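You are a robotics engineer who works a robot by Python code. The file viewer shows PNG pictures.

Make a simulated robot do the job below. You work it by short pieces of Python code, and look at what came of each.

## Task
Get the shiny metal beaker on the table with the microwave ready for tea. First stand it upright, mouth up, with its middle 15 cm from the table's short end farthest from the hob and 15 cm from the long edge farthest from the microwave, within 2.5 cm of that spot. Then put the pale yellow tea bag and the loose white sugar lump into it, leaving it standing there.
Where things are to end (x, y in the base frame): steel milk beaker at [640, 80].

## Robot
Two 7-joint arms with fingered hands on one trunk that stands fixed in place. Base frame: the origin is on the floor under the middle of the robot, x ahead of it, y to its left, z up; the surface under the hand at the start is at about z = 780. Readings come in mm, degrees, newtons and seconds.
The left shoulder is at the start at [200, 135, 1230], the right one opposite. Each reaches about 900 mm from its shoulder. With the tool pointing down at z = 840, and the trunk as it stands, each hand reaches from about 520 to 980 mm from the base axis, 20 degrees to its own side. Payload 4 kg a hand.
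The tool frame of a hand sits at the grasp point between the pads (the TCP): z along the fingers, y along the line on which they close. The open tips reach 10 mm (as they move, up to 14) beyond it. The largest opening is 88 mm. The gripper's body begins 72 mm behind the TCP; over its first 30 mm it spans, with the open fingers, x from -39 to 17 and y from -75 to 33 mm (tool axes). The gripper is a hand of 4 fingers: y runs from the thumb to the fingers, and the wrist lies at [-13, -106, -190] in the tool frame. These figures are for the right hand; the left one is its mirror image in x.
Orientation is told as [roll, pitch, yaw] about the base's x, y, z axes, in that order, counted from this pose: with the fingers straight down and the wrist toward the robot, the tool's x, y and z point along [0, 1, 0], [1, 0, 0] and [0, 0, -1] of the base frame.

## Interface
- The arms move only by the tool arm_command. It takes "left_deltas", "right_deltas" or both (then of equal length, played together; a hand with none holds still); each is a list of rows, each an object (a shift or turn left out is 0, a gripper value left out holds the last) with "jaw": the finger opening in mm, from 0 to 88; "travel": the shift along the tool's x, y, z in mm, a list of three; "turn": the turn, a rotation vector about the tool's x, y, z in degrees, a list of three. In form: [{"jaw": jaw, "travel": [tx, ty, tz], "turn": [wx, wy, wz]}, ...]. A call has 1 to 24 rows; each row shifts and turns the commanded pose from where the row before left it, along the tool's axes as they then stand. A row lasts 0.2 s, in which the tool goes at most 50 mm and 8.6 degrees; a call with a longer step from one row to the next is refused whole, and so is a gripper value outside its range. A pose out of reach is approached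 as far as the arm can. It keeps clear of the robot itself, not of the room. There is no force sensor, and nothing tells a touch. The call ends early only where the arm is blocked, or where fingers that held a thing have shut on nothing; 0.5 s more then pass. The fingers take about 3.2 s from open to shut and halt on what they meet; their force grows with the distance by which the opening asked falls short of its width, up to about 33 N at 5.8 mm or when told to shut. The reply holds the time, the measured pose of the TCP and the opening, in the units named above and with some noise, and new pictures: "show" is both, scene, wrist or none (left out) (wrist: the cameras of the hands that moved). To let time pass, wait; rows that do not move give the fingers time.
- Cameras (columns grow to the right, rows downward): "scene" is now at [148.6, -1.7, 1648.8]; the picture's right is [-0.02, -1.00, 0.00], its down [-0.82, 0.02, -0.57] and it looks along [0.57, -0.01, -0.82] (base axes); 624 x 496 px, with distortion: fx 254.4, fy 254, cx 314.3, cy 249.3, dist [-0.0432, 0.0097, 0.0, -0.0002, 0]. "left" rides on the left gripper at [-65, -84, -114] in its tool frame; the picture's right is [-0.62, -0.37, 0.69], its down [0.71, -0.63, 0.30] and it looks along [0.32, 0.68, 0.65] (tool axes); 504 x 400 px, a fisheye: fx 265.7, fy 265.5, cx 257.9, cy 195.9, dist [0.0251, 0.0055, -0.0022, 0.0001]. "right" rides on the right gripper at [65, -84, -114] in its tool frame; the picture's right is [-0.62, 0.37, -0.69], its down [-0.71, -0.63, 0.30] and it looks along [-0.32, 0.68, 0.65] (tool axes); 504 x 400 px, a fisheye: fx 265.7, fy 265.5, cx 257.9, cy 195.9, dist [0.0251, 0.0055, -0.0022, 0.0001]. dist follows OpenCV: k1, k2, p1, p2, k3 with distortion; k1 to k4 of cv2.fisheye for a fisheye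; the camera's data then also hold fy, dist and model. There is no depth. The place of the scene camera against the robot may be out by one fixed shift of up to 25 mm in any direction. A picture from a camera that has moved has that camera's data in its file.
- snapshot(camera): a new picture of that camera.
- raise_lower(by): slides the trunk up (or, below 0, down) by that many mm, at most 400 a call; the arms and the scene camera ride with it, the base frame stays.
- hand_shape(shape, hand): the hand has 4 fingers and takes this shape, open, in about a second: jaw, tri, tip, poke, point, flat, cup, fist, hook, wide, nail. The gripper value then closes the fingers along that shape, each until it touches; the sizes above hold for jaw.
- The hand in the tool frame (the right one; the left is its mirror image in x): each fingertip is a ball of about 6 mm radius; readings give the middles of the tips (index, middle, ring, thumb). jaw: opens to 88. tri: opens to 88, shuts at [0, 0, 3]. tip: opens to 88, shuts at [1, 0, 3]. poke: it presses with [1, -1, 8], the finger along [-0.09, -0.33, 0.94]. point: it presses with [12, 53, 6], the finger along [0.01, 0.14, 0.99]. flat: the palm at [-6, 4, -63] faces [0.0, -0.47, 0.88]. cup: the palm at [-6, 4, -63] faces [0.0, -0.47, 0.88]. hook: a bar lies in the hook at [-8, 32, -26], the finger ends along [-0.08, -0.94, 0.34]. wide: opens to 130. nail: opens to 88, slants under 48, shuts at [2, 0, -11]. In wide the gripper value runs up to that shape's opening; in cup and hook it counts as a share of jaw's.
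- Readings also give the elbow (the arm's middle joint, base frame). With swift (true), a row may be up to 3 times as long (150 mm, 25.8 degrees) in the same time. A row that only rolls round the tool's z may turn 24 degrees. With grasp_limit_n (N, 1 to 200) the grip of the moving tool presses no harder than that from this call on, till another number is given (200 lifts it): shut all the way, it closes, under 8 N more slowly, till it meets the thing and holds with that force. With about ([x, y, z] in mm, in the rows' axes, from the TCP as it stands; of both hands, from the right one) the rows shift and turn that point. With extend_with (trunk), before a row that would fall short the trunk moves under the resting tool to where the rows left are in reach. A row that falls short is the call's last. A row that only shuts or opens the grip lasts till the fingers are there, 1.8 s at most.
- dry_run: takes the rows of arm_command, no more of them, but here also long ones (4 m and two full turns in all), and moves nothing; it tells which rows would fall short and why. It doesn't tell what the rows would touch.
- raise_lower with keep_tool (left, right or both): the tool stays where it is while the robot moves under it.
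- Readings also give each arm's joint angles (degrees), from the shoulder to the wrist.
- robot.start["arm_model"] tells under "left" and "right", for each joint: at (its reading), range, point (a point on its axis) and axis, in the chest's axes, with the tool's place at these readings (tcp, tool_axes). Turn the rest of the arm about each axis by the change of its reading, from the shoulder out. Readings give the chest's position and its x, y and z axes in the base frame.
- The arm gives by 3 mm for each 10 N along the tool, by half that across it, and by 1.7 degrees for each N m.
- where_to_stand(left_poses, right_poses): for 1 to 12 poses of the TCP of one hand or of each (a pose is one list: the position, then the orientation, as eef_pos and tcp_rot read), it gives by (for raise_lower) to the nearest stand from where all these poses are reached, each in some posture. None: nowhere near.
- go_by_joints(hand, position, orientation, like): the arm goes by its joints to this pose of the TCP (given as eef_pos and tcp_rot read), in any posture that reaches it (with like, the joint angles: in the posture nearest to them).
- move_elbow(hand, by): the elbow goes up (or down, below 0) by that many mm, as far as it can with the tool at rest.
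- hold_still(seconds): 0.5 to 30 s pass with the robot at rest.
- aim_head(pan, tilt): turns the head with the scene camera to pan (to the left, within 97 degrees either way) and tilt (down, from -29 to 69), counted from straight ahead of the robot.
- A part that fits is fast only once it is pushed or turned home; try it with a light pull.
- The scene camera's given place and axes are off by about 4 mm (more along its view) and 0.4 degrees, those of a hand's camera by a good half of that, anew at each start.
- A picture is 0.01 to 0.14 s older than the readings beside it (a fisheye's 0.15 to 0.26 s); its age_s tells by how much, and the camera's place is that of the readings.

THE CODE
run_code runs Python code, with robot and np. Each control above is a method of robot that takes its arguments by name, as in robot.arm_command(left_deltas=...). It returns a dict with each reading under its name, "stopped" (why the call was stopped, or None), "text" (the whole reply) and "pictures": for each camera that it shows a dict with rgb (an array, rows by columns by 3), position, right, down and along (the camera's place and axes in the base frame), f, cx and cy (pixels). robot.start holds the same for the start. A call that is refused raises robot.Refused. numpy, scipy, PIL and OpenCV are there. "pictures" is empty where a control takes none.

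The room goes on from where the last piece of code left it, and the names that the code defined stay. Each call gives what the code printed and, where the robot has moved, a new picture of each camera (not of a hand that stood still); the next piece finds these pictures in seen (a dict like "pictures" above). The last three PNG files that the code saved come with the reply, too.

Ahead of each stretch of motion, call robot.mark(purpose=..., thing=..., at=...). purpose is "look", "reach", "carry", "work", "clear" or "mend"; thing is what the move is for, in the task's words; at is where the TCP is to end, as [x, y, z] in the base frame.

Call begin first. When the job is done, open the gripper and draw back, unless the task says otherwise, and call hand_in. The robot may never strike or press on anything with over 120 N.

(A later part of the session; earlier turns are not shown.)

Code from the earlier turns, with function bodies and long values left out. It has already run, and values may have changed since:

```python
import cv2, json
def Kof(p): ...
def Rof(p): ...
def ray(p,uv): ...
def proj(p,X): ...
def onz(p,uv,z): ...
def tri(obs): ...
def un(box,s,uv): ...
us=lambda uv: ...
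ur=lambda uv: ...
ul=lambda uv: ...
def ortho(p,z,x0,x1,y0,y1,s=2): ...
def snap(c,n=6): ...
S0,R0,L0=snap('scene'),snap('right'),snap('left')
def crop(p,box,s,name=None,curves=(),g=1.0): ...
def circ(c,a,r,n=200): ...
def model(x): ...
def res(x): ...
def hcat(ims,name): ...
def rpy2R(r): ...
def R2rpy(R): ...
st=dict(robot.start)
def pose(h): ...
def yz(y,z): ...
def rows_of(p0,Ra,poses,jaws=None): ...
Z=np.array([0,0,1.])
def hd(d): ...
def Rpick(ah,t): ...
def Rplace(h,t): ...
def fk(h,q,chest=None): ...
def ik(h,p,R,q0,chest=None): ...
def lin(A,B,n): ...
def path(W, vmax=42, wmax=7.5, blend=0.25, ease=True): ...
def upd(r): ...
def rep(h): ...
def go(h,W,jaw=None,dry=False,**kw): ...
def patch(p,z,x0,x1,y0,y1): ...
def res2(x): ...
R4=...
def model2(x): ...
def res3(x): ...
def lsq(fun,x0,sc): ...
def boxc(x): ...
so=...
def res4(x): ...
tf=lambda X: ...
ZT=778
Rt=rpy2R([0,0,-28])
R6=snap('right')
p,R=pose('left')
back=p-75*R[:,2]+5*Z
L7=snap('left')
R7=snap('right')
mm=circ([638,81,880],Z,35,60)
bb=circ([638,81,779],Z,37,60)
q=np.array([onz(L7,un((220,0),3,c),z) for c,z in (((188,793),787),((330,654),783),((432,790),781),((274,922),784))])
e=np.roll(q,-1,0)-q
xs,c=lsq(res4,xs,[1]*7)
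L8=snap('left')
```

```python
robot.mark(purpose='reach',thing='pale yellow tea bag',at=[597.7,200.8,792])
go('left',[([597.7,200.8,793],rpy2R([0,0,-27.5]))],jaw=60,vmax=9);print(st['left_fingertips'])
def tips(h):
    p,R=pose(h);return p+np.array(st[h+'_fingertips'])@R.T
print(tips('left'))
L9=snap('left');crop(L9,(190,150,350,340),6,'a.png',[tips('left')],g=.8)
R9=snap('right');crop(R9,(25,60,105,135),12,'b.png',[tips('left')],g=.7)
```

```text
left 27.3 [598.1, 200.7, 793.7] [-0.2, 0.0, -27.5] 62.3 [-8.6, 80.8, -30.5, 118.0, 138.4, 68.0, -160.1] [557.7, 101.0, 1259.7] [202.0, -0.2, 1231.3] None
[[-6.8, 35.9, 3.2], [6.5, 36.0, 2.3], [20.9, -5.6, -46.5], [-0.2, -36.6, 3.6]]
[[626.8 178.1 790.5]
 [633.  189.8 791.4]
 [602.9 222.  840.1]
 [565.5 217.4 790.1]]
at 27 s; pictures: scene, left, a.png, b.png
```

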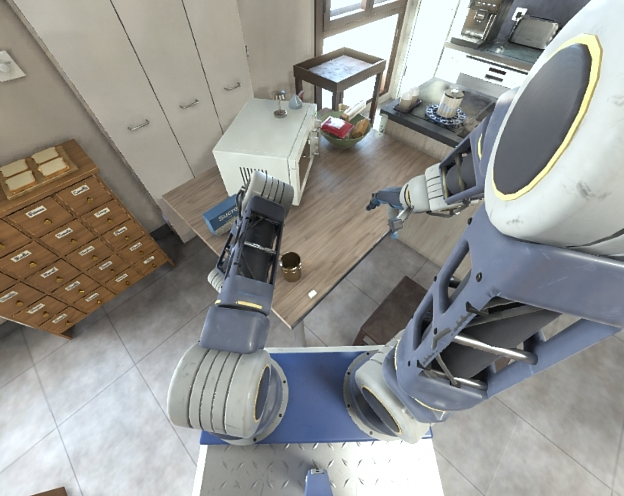

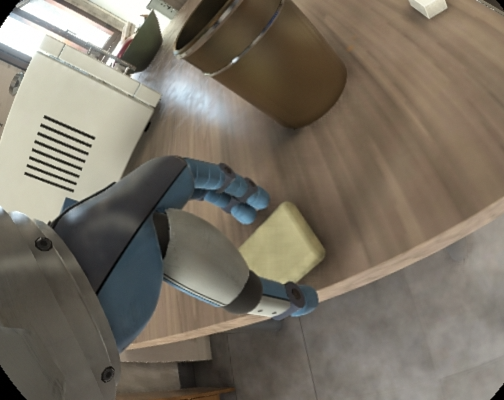

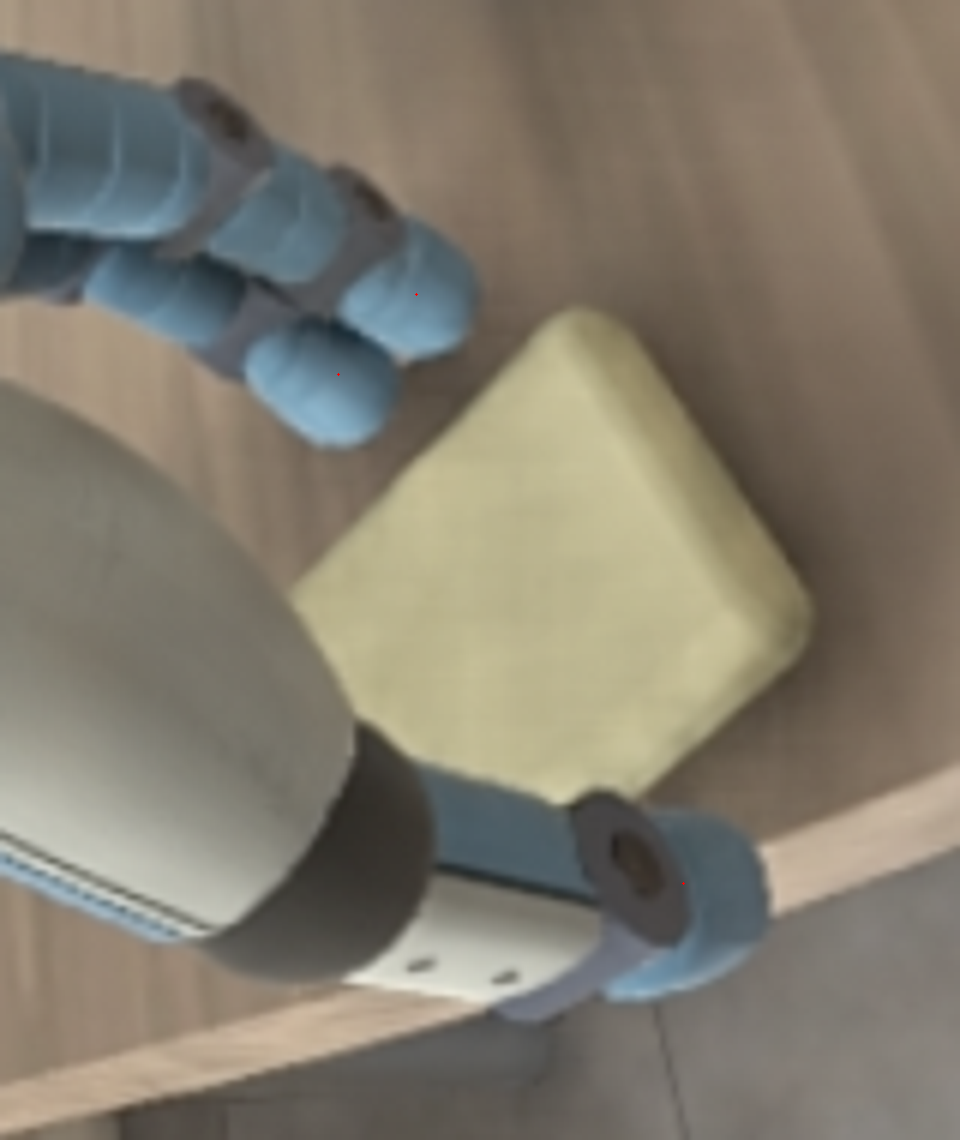

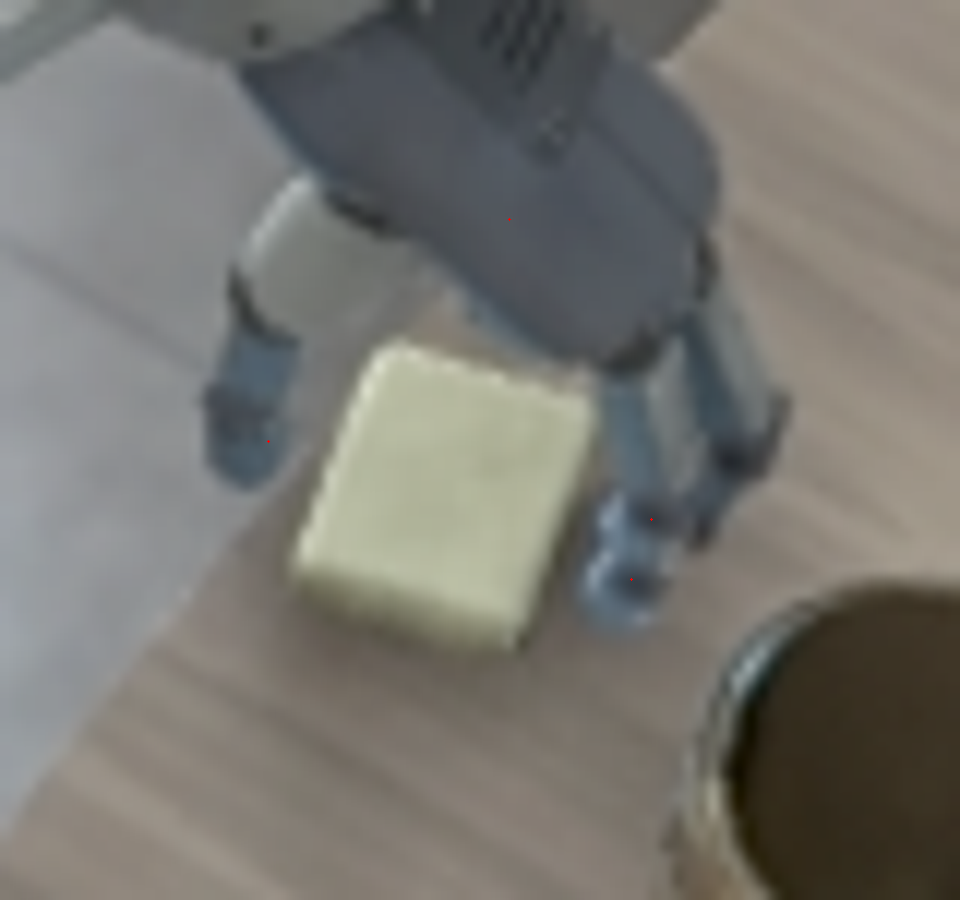

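```python
for a_,b_ in (((893,401),(582,305)),((1061,607),(814,618)),((1010,603),(742,620))): print(tri([(L8,un((150,140),5,a_)),(L9,un((190,150),6,b_))]))
for z in range(772,786,2):
    bx=(500,590,50,150)
    r=cv2.matchTemplate(patch(L8,z,*bx),patch(L9,z,*bx)[10:-10,10:-10],cv2.TM_CCOEFF_NORMED);print(z,r.max().round(2),r[10,10].round(2),np.array(np.unravel_index(r.argmax(),r.shape))[::-1]-10)
def wire(x):
    B=boxc(x);o=[]
    for k in B:
        for l in B:
            if k<l and sum(u!=v for u,v in zip(k,l))==1:o+=list(np.linspace(B[k],B[l],12))
    return np.array(o)
w=wire([601,207,778.5,-27.5,44,52,12])
hcat([crop(L8,(270,205,380,320),6,None,[w]),crop(L9,(230,190,340,305),6,None,[w])],'a.png')
```

```text
(array([611.3, 172.7, 781.5]), [array([ 0.1, -0.3]), array([-0.1,  0.3])])
(array([573. , 192.9, 775.8]), [array([ 0. , -0.1]), array([-0. ,  0.2])])
(array([582.1, 196. , 773.4]), [array([-0.1,  0.4]), array([ 0.1, -0.5])])
772 0.85 0.81 [-1  0]
774 0.85 0.8 [-1  0]
776 0.84 0.78 [-1  0]
778 0.83 0.76 [-1  0]
780 0.82 0.74 [-1  0]
782 0.81 0.72 [ 0 -1]
784 0.79 0.69 [ 0 -2]
at 27 s; pictures: a.png
```

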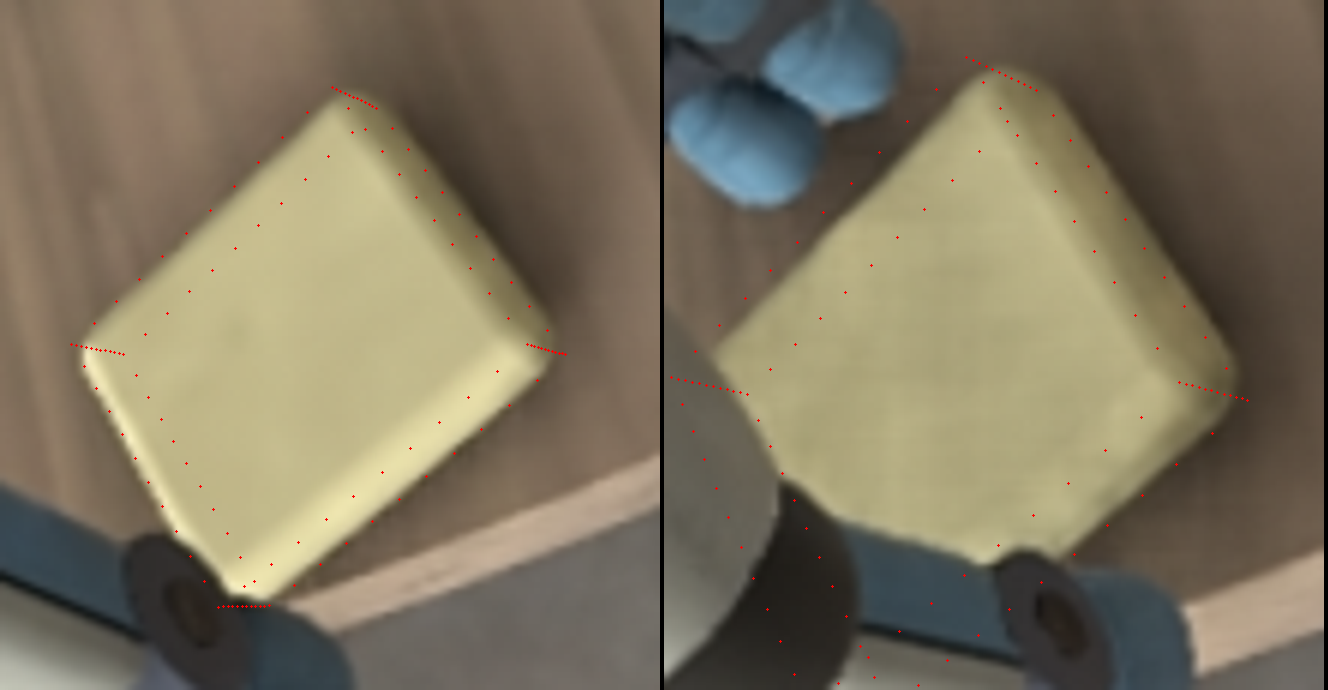

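```python
robot.mark(purpose='reach',thing='pale yellow tea bag',at=[598,200.7,788.2])
r=upd(robot.arm_command(left_deltas=[{'jaw':54,'travel':[0,0,2]},{'jaw':52,'travel':[0,0,2]},{'jaw':52,'travel':[0,0,1.5]},{'jaw':52},{'jaw':0}],grasp_limit_n=6));rep('left');print(st['left_fingertips']);print(tips('left'))
L10=snap('left');crop(L10,(190,150,350,340),6,'a.png',[tips('left')],g=.8)
R10=snap('right');crop(R10,(25,60,105,135),12,'b.png',g=.7)
```

```text
left 28.8 [599.3, 201.1, 788.6] [-0.2, -0.3, -27.5] 45.4 [-8.3, 81.6, -30.3, 117.3, 138.8, 68.4, -160.3] [562.7, 98.2, 1252.3] [201.8, -0.2, 1231.3] None
[[-9.0, 29.5, 2.6], [7.8, 24.6, 3.3], [20.8, -5.6, -51.1], [-0.9, -29.4, 3.4]]
[[621.3 179.5 786.2]
 [624.7 196.6 785.4]
 [603.8 222.4 839.6]
 [572.8 213.9 785. ]]
at 29 s; pictures: scene, left, a.png, b.png
```

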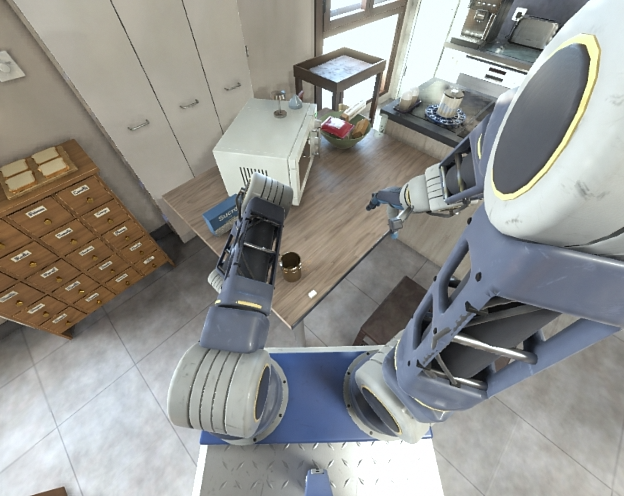

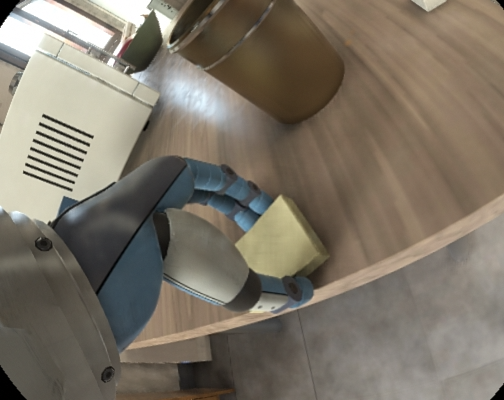

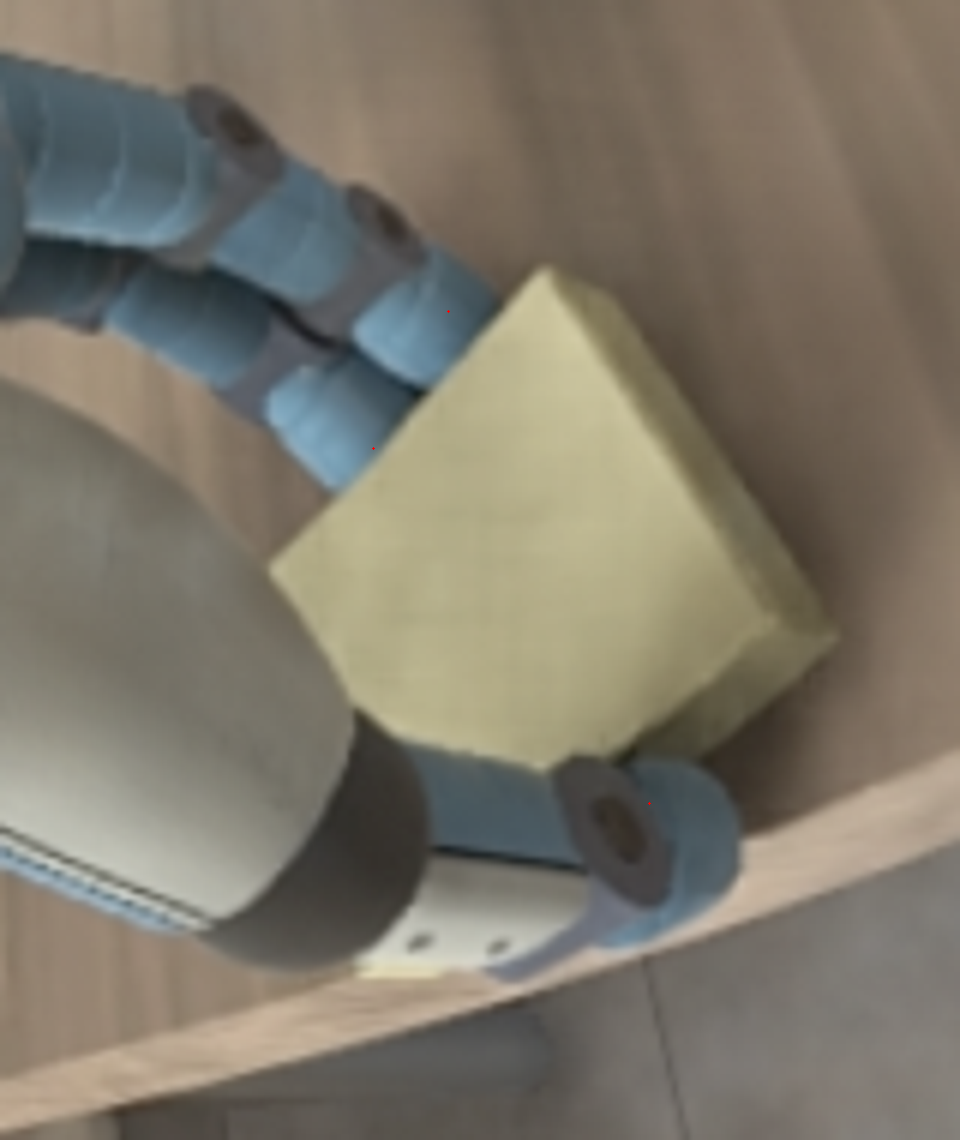

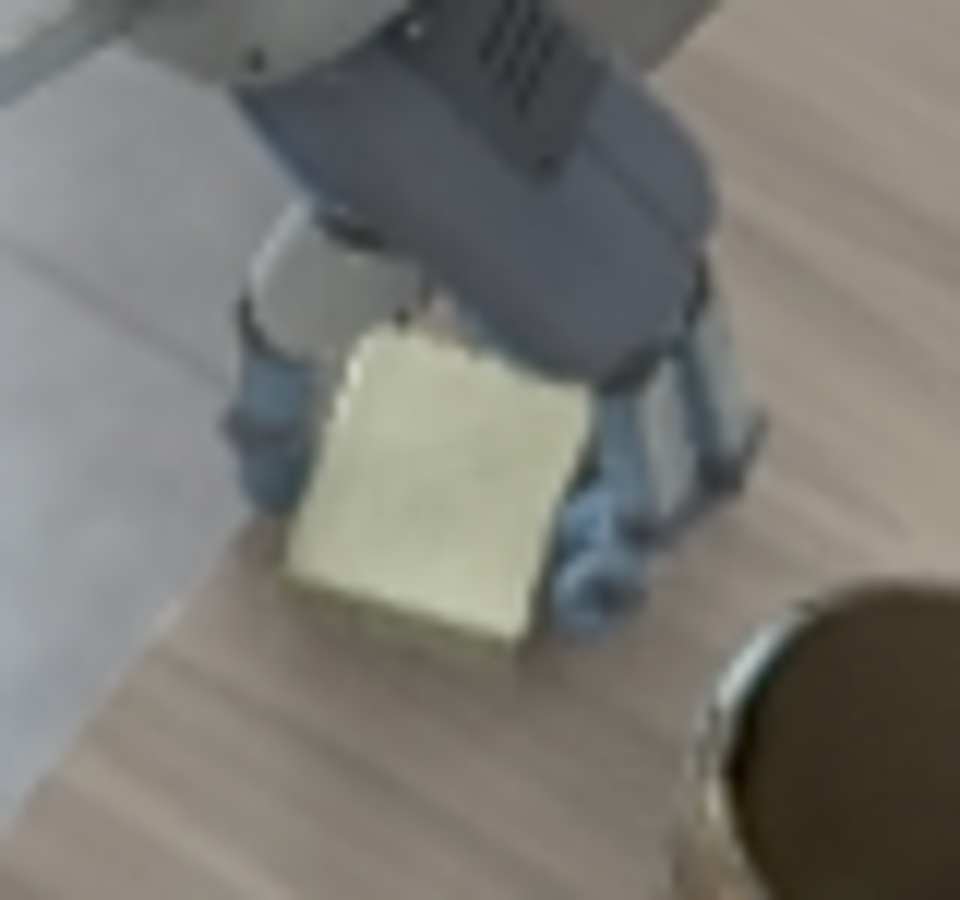

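```python
p,R=pose('left');Rd=rpy2R([-65,0,-15]);BK=np.array([638.5,81.5,879])
cb=np.array([6.5,0,3.5]);T=BK-Rd@cb;T[2]=930
W=[(p+[0,0,70],R),([612,170,925],rpy2R([-30,0,-22])),(T,Rd)]
ps=path([(p,R)]+[(np.array(a_,float),b_) for a_,b_ in W],vmax=20)
d=robot.dry_run(left_deltas=rows_of(p,R,ps));print(d['text']);print(np.array([q[0] for q in ps]))
if 'every row' in d['text']:
    robot.mark(purpose='carry',thing='pale yellow tea bag',at=[float(T[0]),float(T[1]),897])
    go('left',W,vmax=20);print(st['left_fingertips'])
    L11=snap('left');R11=snap('right');S11=snap('scene');mm=circ(BK,Z,35,60)
    crop(L11,(170,150,400,400),4,'a.png',[mm],g=.8);crop(R11,(70,55,170,155),10,'b.png',[mm],g=.7);crop(S11,(255,225,325,295),12,'c.png')
```

```text
every row is in reach
left fingertips at the last pose, as now bent (base frame): [[665.0, 67.0, 934.0], [662.0, 75.0, 921.0], [646.0, 135.0, 931.0], [608.0, 86.0, 927.0]]
[[599.3 201.1 798.6]
 [599.3 201.1 816.6]
 [599.3 201.1 836.6]
 [599.8 199.8 854. ]
 [601.8 194.9 871.7]
 [604.6 188.  886.5]
 [607.8 180.4 902.9]
 [610.8 172.6 916.4]
 [615.2 159.3 924.7]
 [620.  143.4 926.5]
 [625.6 125.  927.6]
 [630.6 108.5 928.5]
 [636.1  90.2 929.5]
 [638.6  81.9 930. ]]
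left 32.2 [638.5, 81.1, 928.0] [-64.8, 0.3, -15.1] 5.9 [6.4, 72.7, -16.6, 106.1, 102.3, 85.1, -100.2] [551.0, 184.2, 1301.7] [201.6, 0.4, 1232.0] None
[[-6.8, 6.6, 3.2], [7.5, 4.8, 2.6], [21.8, -3.6, -55.3], [-1.4, -5.7, 0.4]]
at 33 s; pictures: scene, left, a.png, b.png, c.png
```

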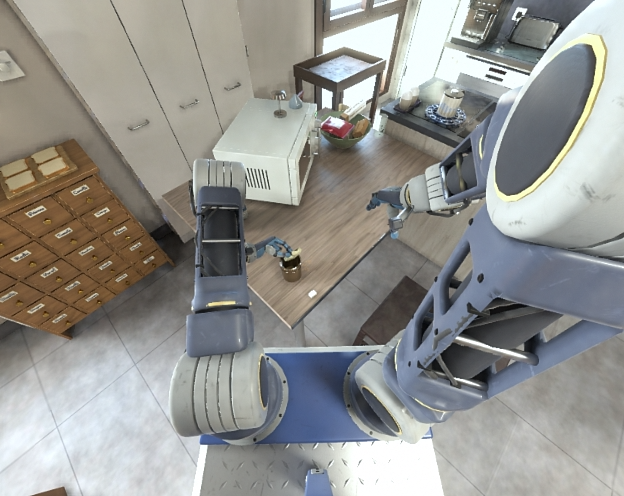

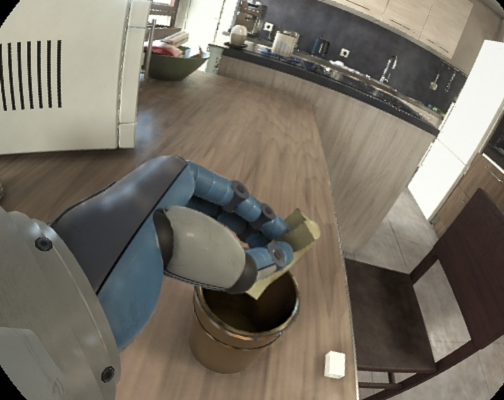

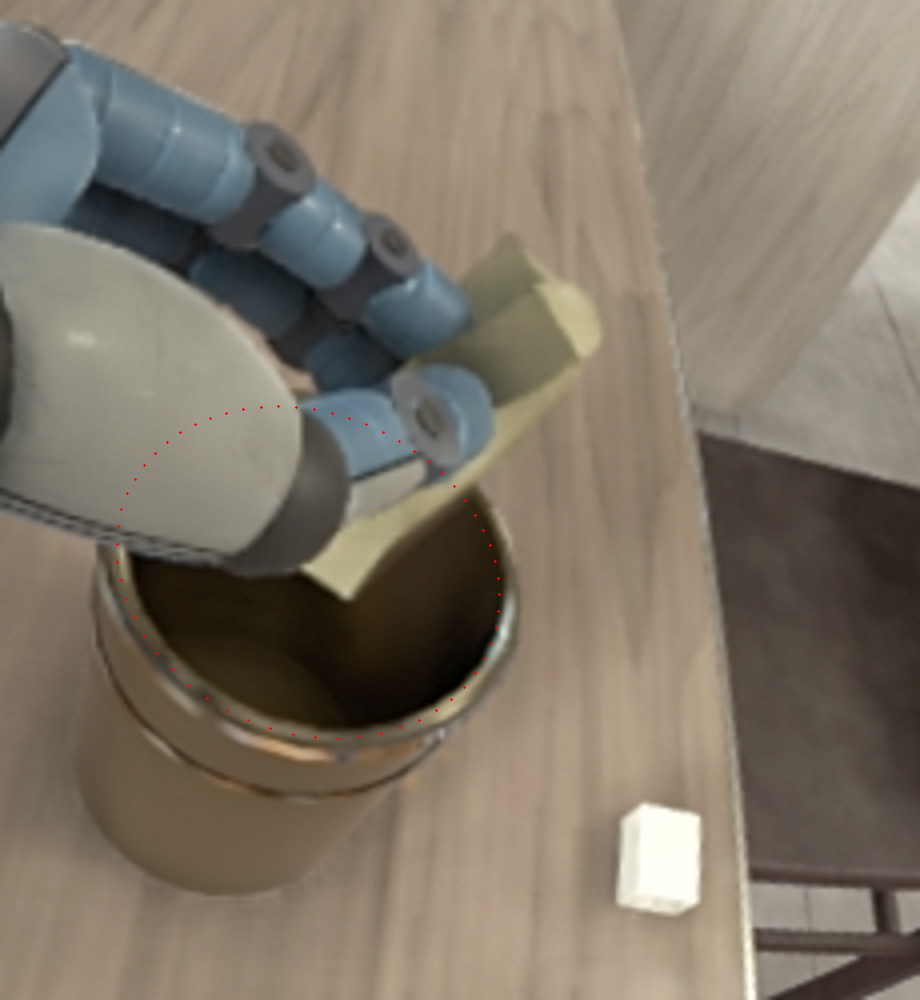

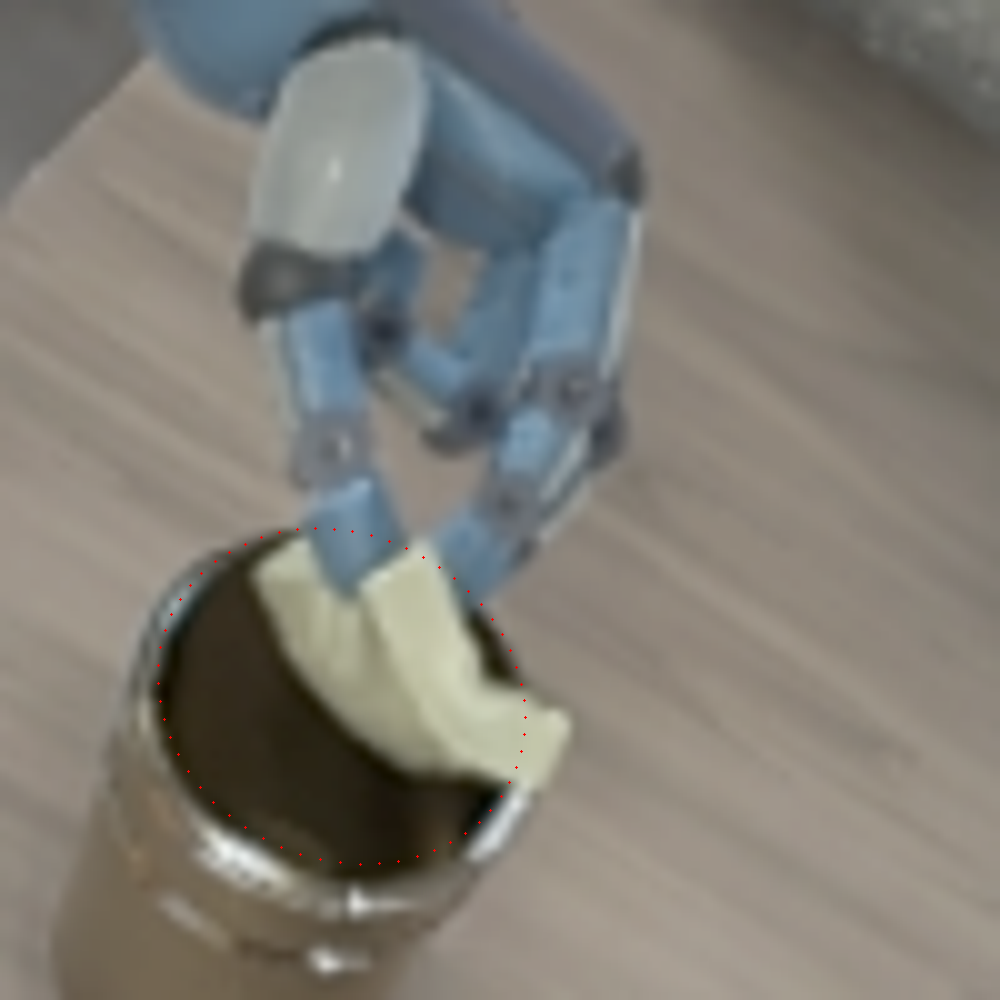

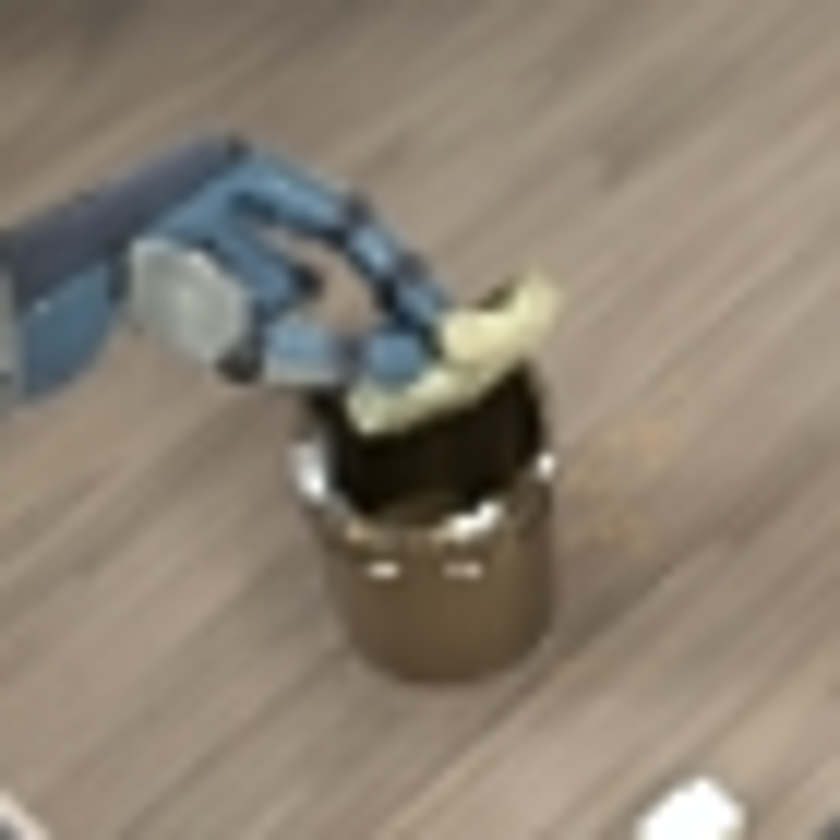

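```python
uL=lambda c:un((170,150),4,c);uR=lambda c:un((70,55),10,c)-[-.1,1.0];uS=lambda c:un((255,225),12,c)-[1.5,-.5]
cs={'A':((347,600),(252,572),(360,432)),'B':((582,358),(360,585),(455,365)),'B2':((535,287),(425,545),(442,325)),'C2':((510,235),(570,712),(535,272))}
for k,(l,r_,s) in cs.items():
    X,e=tri([(L11,uL(l)),(R11,uR(r_)),(S11,uS(s))]);print(k,X-BK,e)
X,e=tri([(R11,uR((535,787))),(S11,uS((560,305)))]);print('C',X-BK,e)
for z in(900,910,920):
    print(z,[onz(R11,uR(c),z)[:2]-BK[:2] for c in((252,572),(300,680),(400,770),(470,778))],[onz(S11,uS(c),z)[:2]-BK[:2] for c in((360,432),(470,405),(520,360))])
print(tips('left')-BK)
```

```text
A [-19.2  14.4  23.5] [array([1.1, 1.7]), array([0.5, 0.1]), array([-0.1, -0.1])]
B [-19.5 -15.3  62.6] [array([2.2, 3.9]), array([0.1, 0.8]), array([-0.4, -0.8])]
B2 [ -9.3 -12.2  68.1] [array([2.1, 4.3]), array([-0.1,  0.5]), array([-0.2, -0.9])]
C2 [ 14.7 -37.2  53.3] [array([ 0.4, -0. ]), array([0.2, 0.2]), array([-0.2,  0. ])]
C [  9.  -44.7  44.2] [array([ 0.1, -0.1]), array([0. , 0.1])]
900 [array([-19. ,  16.3]), array([-16. ,  -6.2]), array([ -3. , -26.2]), array([  9.2, -29.8])] [array([-18. ,  14.2]), array([ -9.4, -17.5]), array([  6. , -31.7])]
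910 [array([-23.2,  10.2]), array([-20.2, -11.7]), array([ -7.6, -31.2]), array([  4.4, -34.8])] [array([-24.3,  12.9]), array([-15.8, -18.3]), array([ -0.7, -32.4])]
920 [array([-27.3,   4.1]), array([-24.5, -17.3]), array([-12.2, -36.3]), array([ -0.5, -39.7])] [array([-30.6,  11.6]), array([-22.2, -19.2]), array([ -7.3, -33.1])]
[[ 4.9 -7.7 53.8]
 [ 4.8 -0.8 41.1]
 [12.  57.8 52.8]
 [-5.7  0.2 50.1]]
at 33 s; pictures: none, as the robot has not moved
```

```python
p,R=pose('left');T=p+[3,14,-26]
robot.mark(purpose='carry',thing='pale yellow tea bag',at=[float(v) for v in T])
go('left',[(T,R)],vmax=8)
L12=snap('left');R12=snap('right');S12=snap('scene')
crop(L12,(170,150,400,400),4,'a.png',[mm],g=.8);crop(R12,(60,60,160,160),10,'b.png',g=.7);crop(S12,(255,225,325,295),12,'c.png')
```

```text
left 33.9 [638.8, 96.1, 901.4] [-64.8, 0.2, -15.1] 5.9 [8.3, 76.8, -16.5, 101.7, 101.5, 85.3, -100.3] [553.7, 196.3, 1280.4] [201.6, 0.4, 1232.0] None
at 34 s; pictures: scene, left, a.png, b.png, c.png
```

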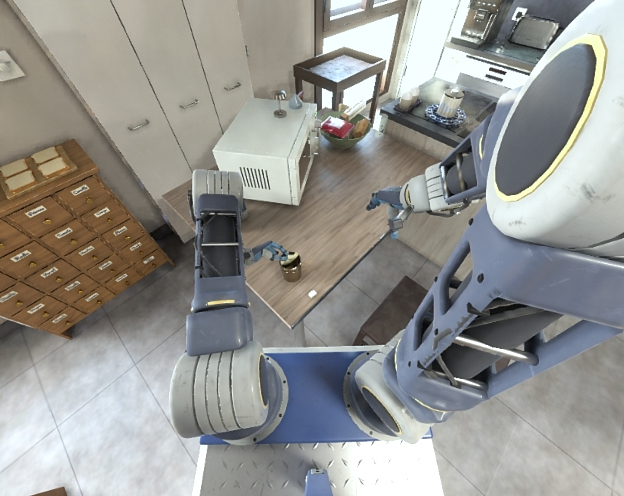

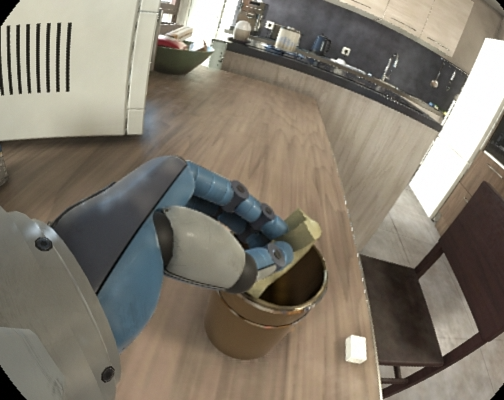

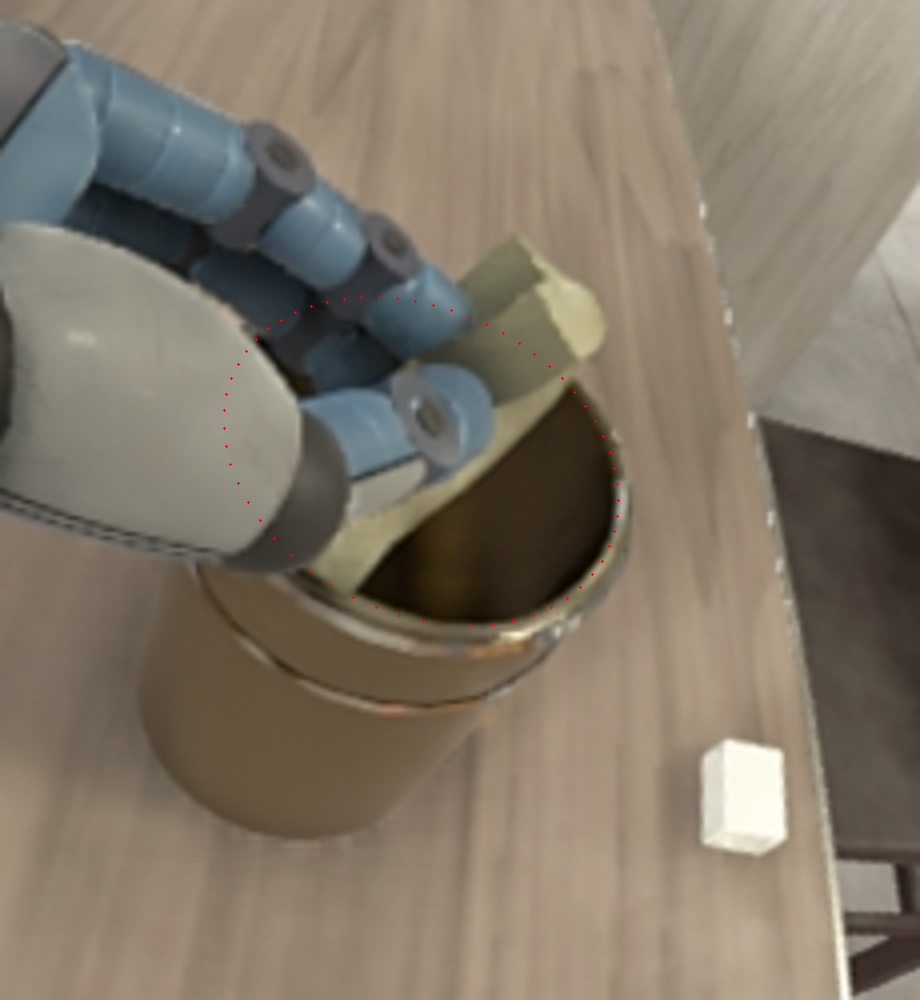

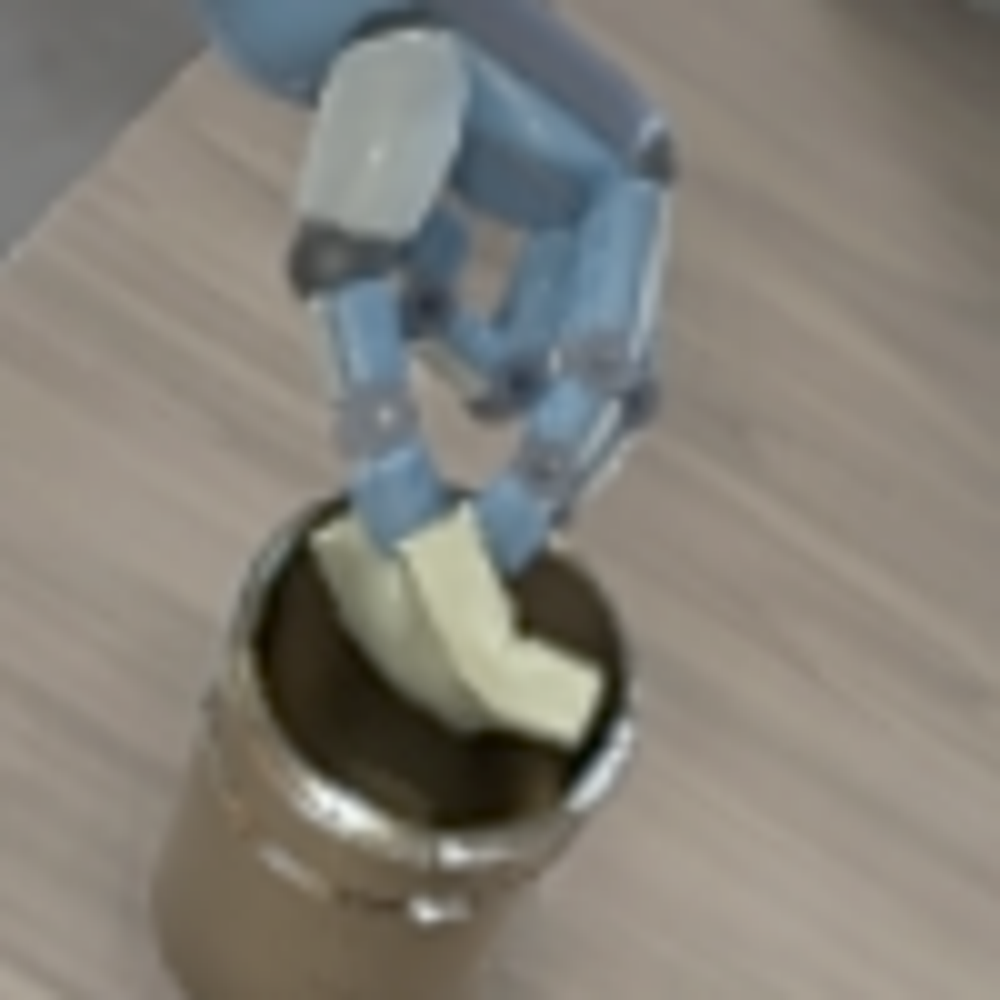

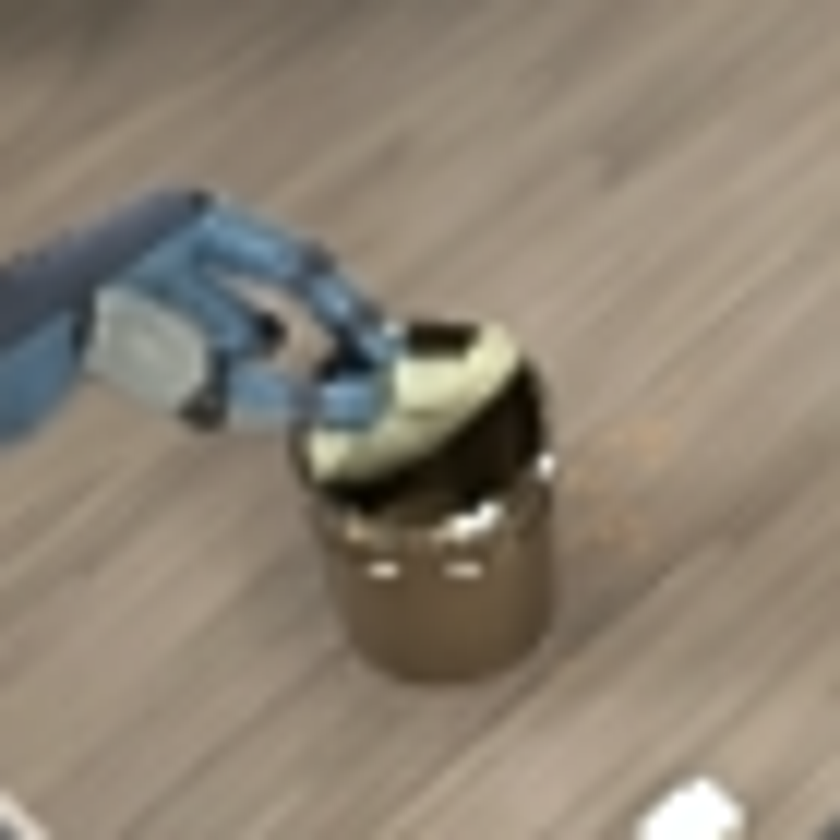

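```python
robot.mark(purpose='clear',thing='pale yellow tea bag',at=[float(v) for v in pose('left')[0]])
r=upd(robot.arm_command(left_deltas=[{'jaw':60}]));rep('left');print(st['left_fingertips'])
L13=snap('left');R13=snap('right');S13=snap('scene')
crop(L13,(170,150,400,400),4,'a.png',[mm],g=.8);crop(R13,(60,60,160,180),8,'b.png',g=.7);crop(S13,(255,225,325,295),12,'c.png')
```

```text
left 35.2 [638.8, 96.1, 901.4] [-64.8, 0.2, -15.1] 60.7 [8.3, 76.8, -16.5, 101.8, 101.6, 85.3, -100.3] [553.7, 196.3, 1280.4] [201.6, 0.4, 1232.0] None
[[-7.0, 36.0, 3.1], [7.2, 36.0, 2.7], [20.5, -5.2, -45.7], [0.2, -36.7, 2.4]]
at 35 s; pictures: scene, left, a.png, b.png, c.png
```

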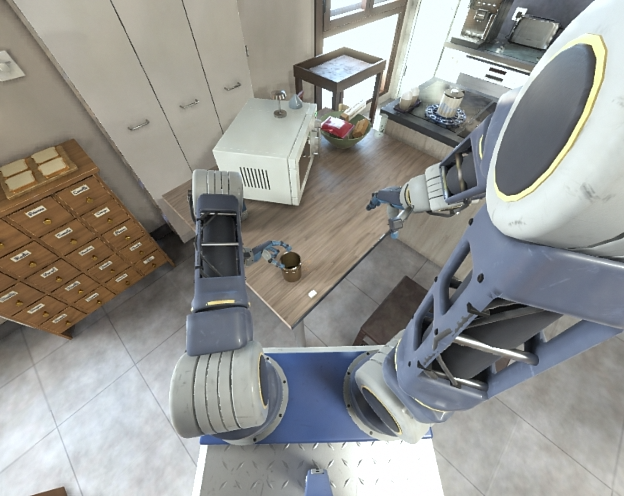

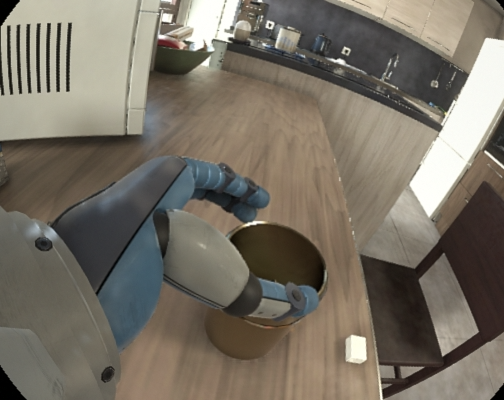

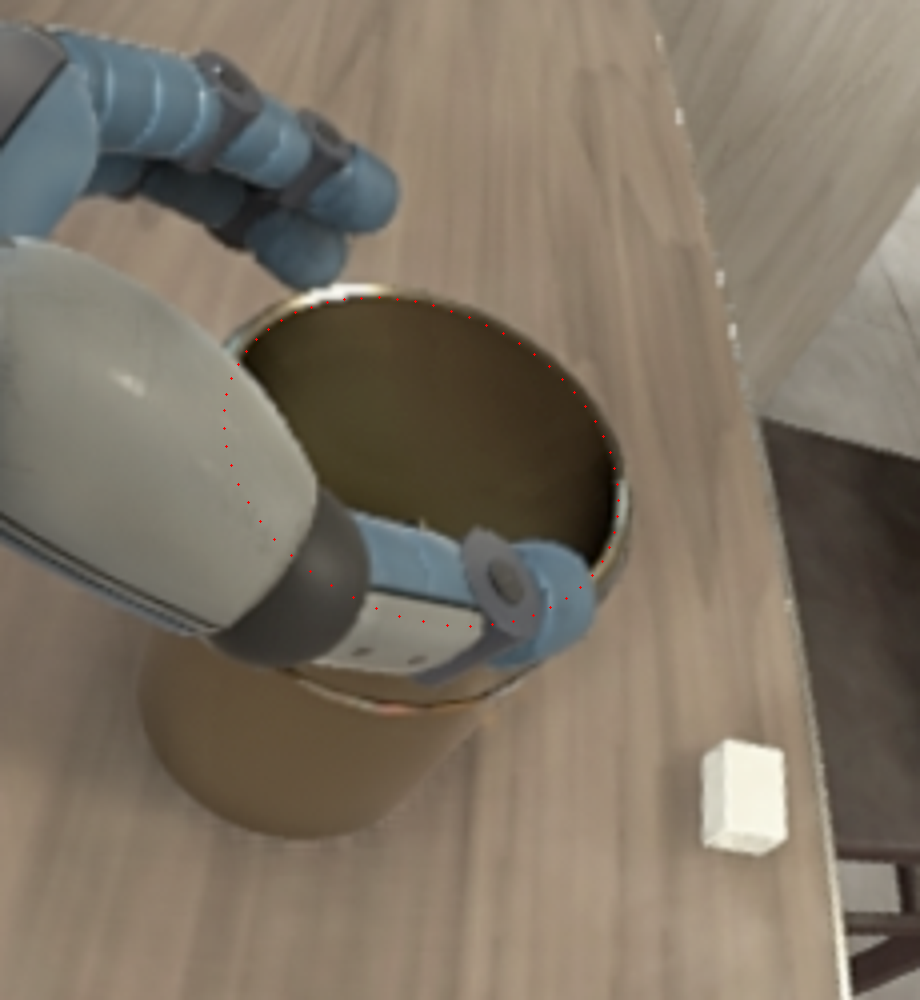

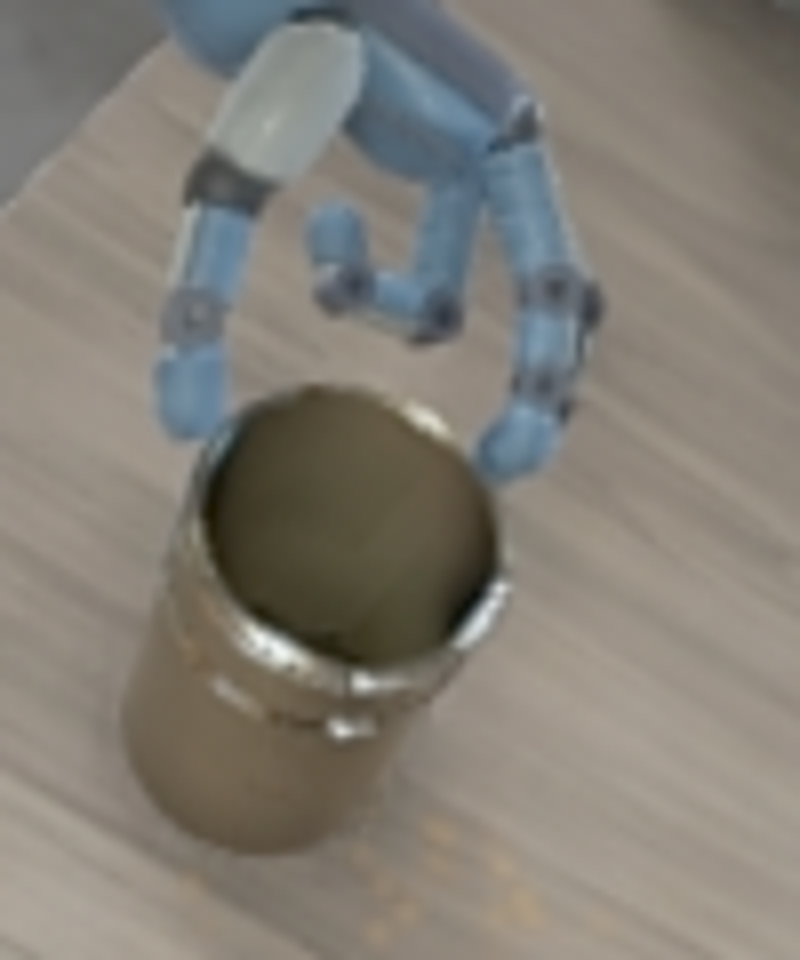

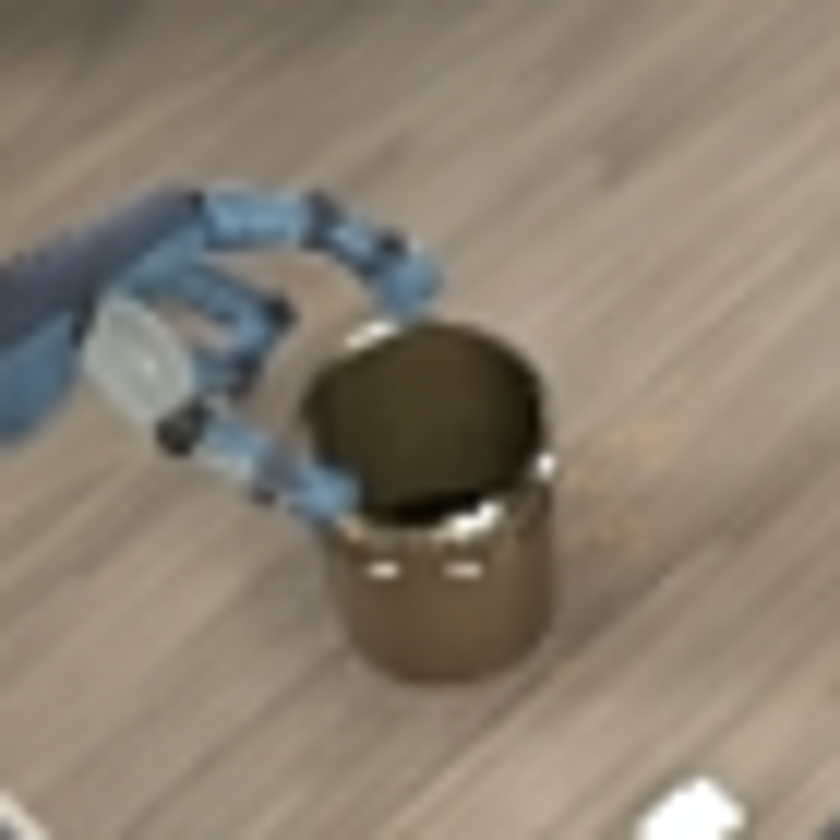

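```python
Rs=rpy2R([0,0,-49.3]);p,R=pose('left')
W=[(p+[-10,0,35],rpy2R([-58,0,-17])),([560,14,915],rpy2R([-8,0,-45])),([549,2.5,835],Rs)]
ps=go('left',W,dry=True,vmax=28)
go('left',W+[([549,2.5,788],Rs)],dry=True,vmax=28)
q=np.array(st['left_joint angles'])
for p_,R_ in ps+lin(ps[-1],(np.array([549,2.5,788.]),Rs),2)+[(np.array([549,2.5,850.]),Rs),(np.array([570,20,910.]),Rs),(np.array([638,81,910.]),Rs),(np.array([638,81,860.]),Rs)]:
    q,e=ik('left',p_,R_,q);print(p_,q,round(e,1),fk('left',q)[2][[3,5]].ravel())
print(R13['position'])
```

```text
13 every row is in reach
left fingertips at the last pose, as now bent (base frame): [[569.0, -31.0, 833.0], [580.0, -22.0, 833.0], [564.0, 19.0, 882.0], [527.0, 29.0, 833.0]]
15 every row is in reach
left fingertips at the last pose, as now bent (base frame): [[569.0, -31.0, 786.0], [580.0, -21.0, 786.0], [564.0, 19.0, 835.0], [527.0, 29.0, 786.0]]
[635.1  96.  914.2] [   7.3   74.4  -17.6  104.3  101.4   84.3 -101.8] 0.0 [ 552.6  191.3 1295.6  580.7  292.2  991.4]
[627.1  92.5 930.6] [   4.5   69.8  -19.6  109.2  101.3   81.9 -105.8] 0.0 [ 548.4  175.1 1324.8  576.5  283.  1023.1]
[618.4  83.7 933.2] [   1.2   67.   -21.   112.9  102.2   79.  -111.4] 0.0 [ 545.1  155.8 1341.7  572.3  267.1 1041.1]
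[609.8  73.4 930.5] [  -2.2   65.2  -22.   116.1  103.9   76.  -117.5] 0.0 [ 542.   135.7 1353.   567.4  248.5 1052.8]
[600.7  62.6 927.7] [  -6.2   63.3  -23.   119.4  106.4   72.8 -124.1] 0.0 [ 537.1  113.3 1364.3  560.8  227.3 1064.4]
[591.7  51.8 924.9] [ -10.4   61.6  -23.9  122.8  109.7   69.6 -130.7] 0.0 [ 530.4   89.5 1374.6  552.8  204.5 1075. ]
[582.6  41.  922. ] [ -15.2   60.1  -24.9  126.   113.8   66.5 -137.3] 0.0 [ 521.9   64.1 1383.5  543.2  180.6 1084.4]
[573.6  30.2 919.2] [ -20.4   58.9  -25.8  129.1  118.8   63.6 -144. ] 0.0 [ 511.1   37.  1390.7  532.1  155.5 1092.4]
[564.9  19.9 914.8] [ -25.8   58.4  -26.8  131.8  124.6   61.4 -150.4] 0.0 [ 499.2    8.9 1393.6  519.9  130.8 1096.6]
[558.8  12.8 900.8] [ -29.6   60.3  -26.9  132.7  130.4   61.2 -155.9] 0.0 [ 494.9  -13.1 1382.4  509.7  114.  1087.3]
[554.6   8.3 875.7] [ -31.8   64.8  -26.1  131.9  136.2   62.8 -160.7] 0.0 [ 498.   -30.1 1356.4  501.5  103.9 1063.9]
[550.9   4.4 848.6] [ -33.6   69.6  -25.1  130.4  141.7   64.6 -164.7] 0.0 [ 499.9  -45.2 1327.2  493.5   95.3 1037.9]
[549.    2.5 835. ] [ -34.5   71.9  -24.5  129.5  144.3   65.4 -166.5] 0.0 [ 499.8  -52.3 1312.6  489.5   91.1 1024.8]
[549.    2.5 811.5] [ -34.1   75.8  -23.4  126.7  146.1   66.1 -167.1] 0.0 [ 504.8  -53.1 1288.5  489.5   91.1 1001.3]
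[549.    2.5 788. ] [ -33.6   79.5  -22.4  123.6  147.7   66.4 -167.6] 0.0 [ 508.3  -52.8 1264.9  489.5   91.1  977.8]
[549.    2.5 850. ] [ -34.8   69.4  -25.2  131.2  143.1   64.7 -166.1] 0.0 [ 495.9  -51.1 1328.3  489.5   91.1 1039.8]
[570.  20. 910.] [ -33.2   59.2  -30.1  133.5  132.8   60.3 -161.5] 0.0 [ 483.   -28.1 1389.7  510.5  108.6 1099.8]
[638.  81. 910.] [ -24.3   61.9  -34.4  120.7  119.2   59.7 -153. ] 0.0 [ 511.8   17.6 1375.4  578.5  169.6 1099.8]
[638.  81. 860.] [ -22.8   69.6  -31.7  116.6  124.5   61.  -156.2] 0.0 [ 529.2   17.8 1329.1  578.5  169.6 1049.8]
[ 454.3 -144.7 1296.3]
at 35 s; pictures: scene
```

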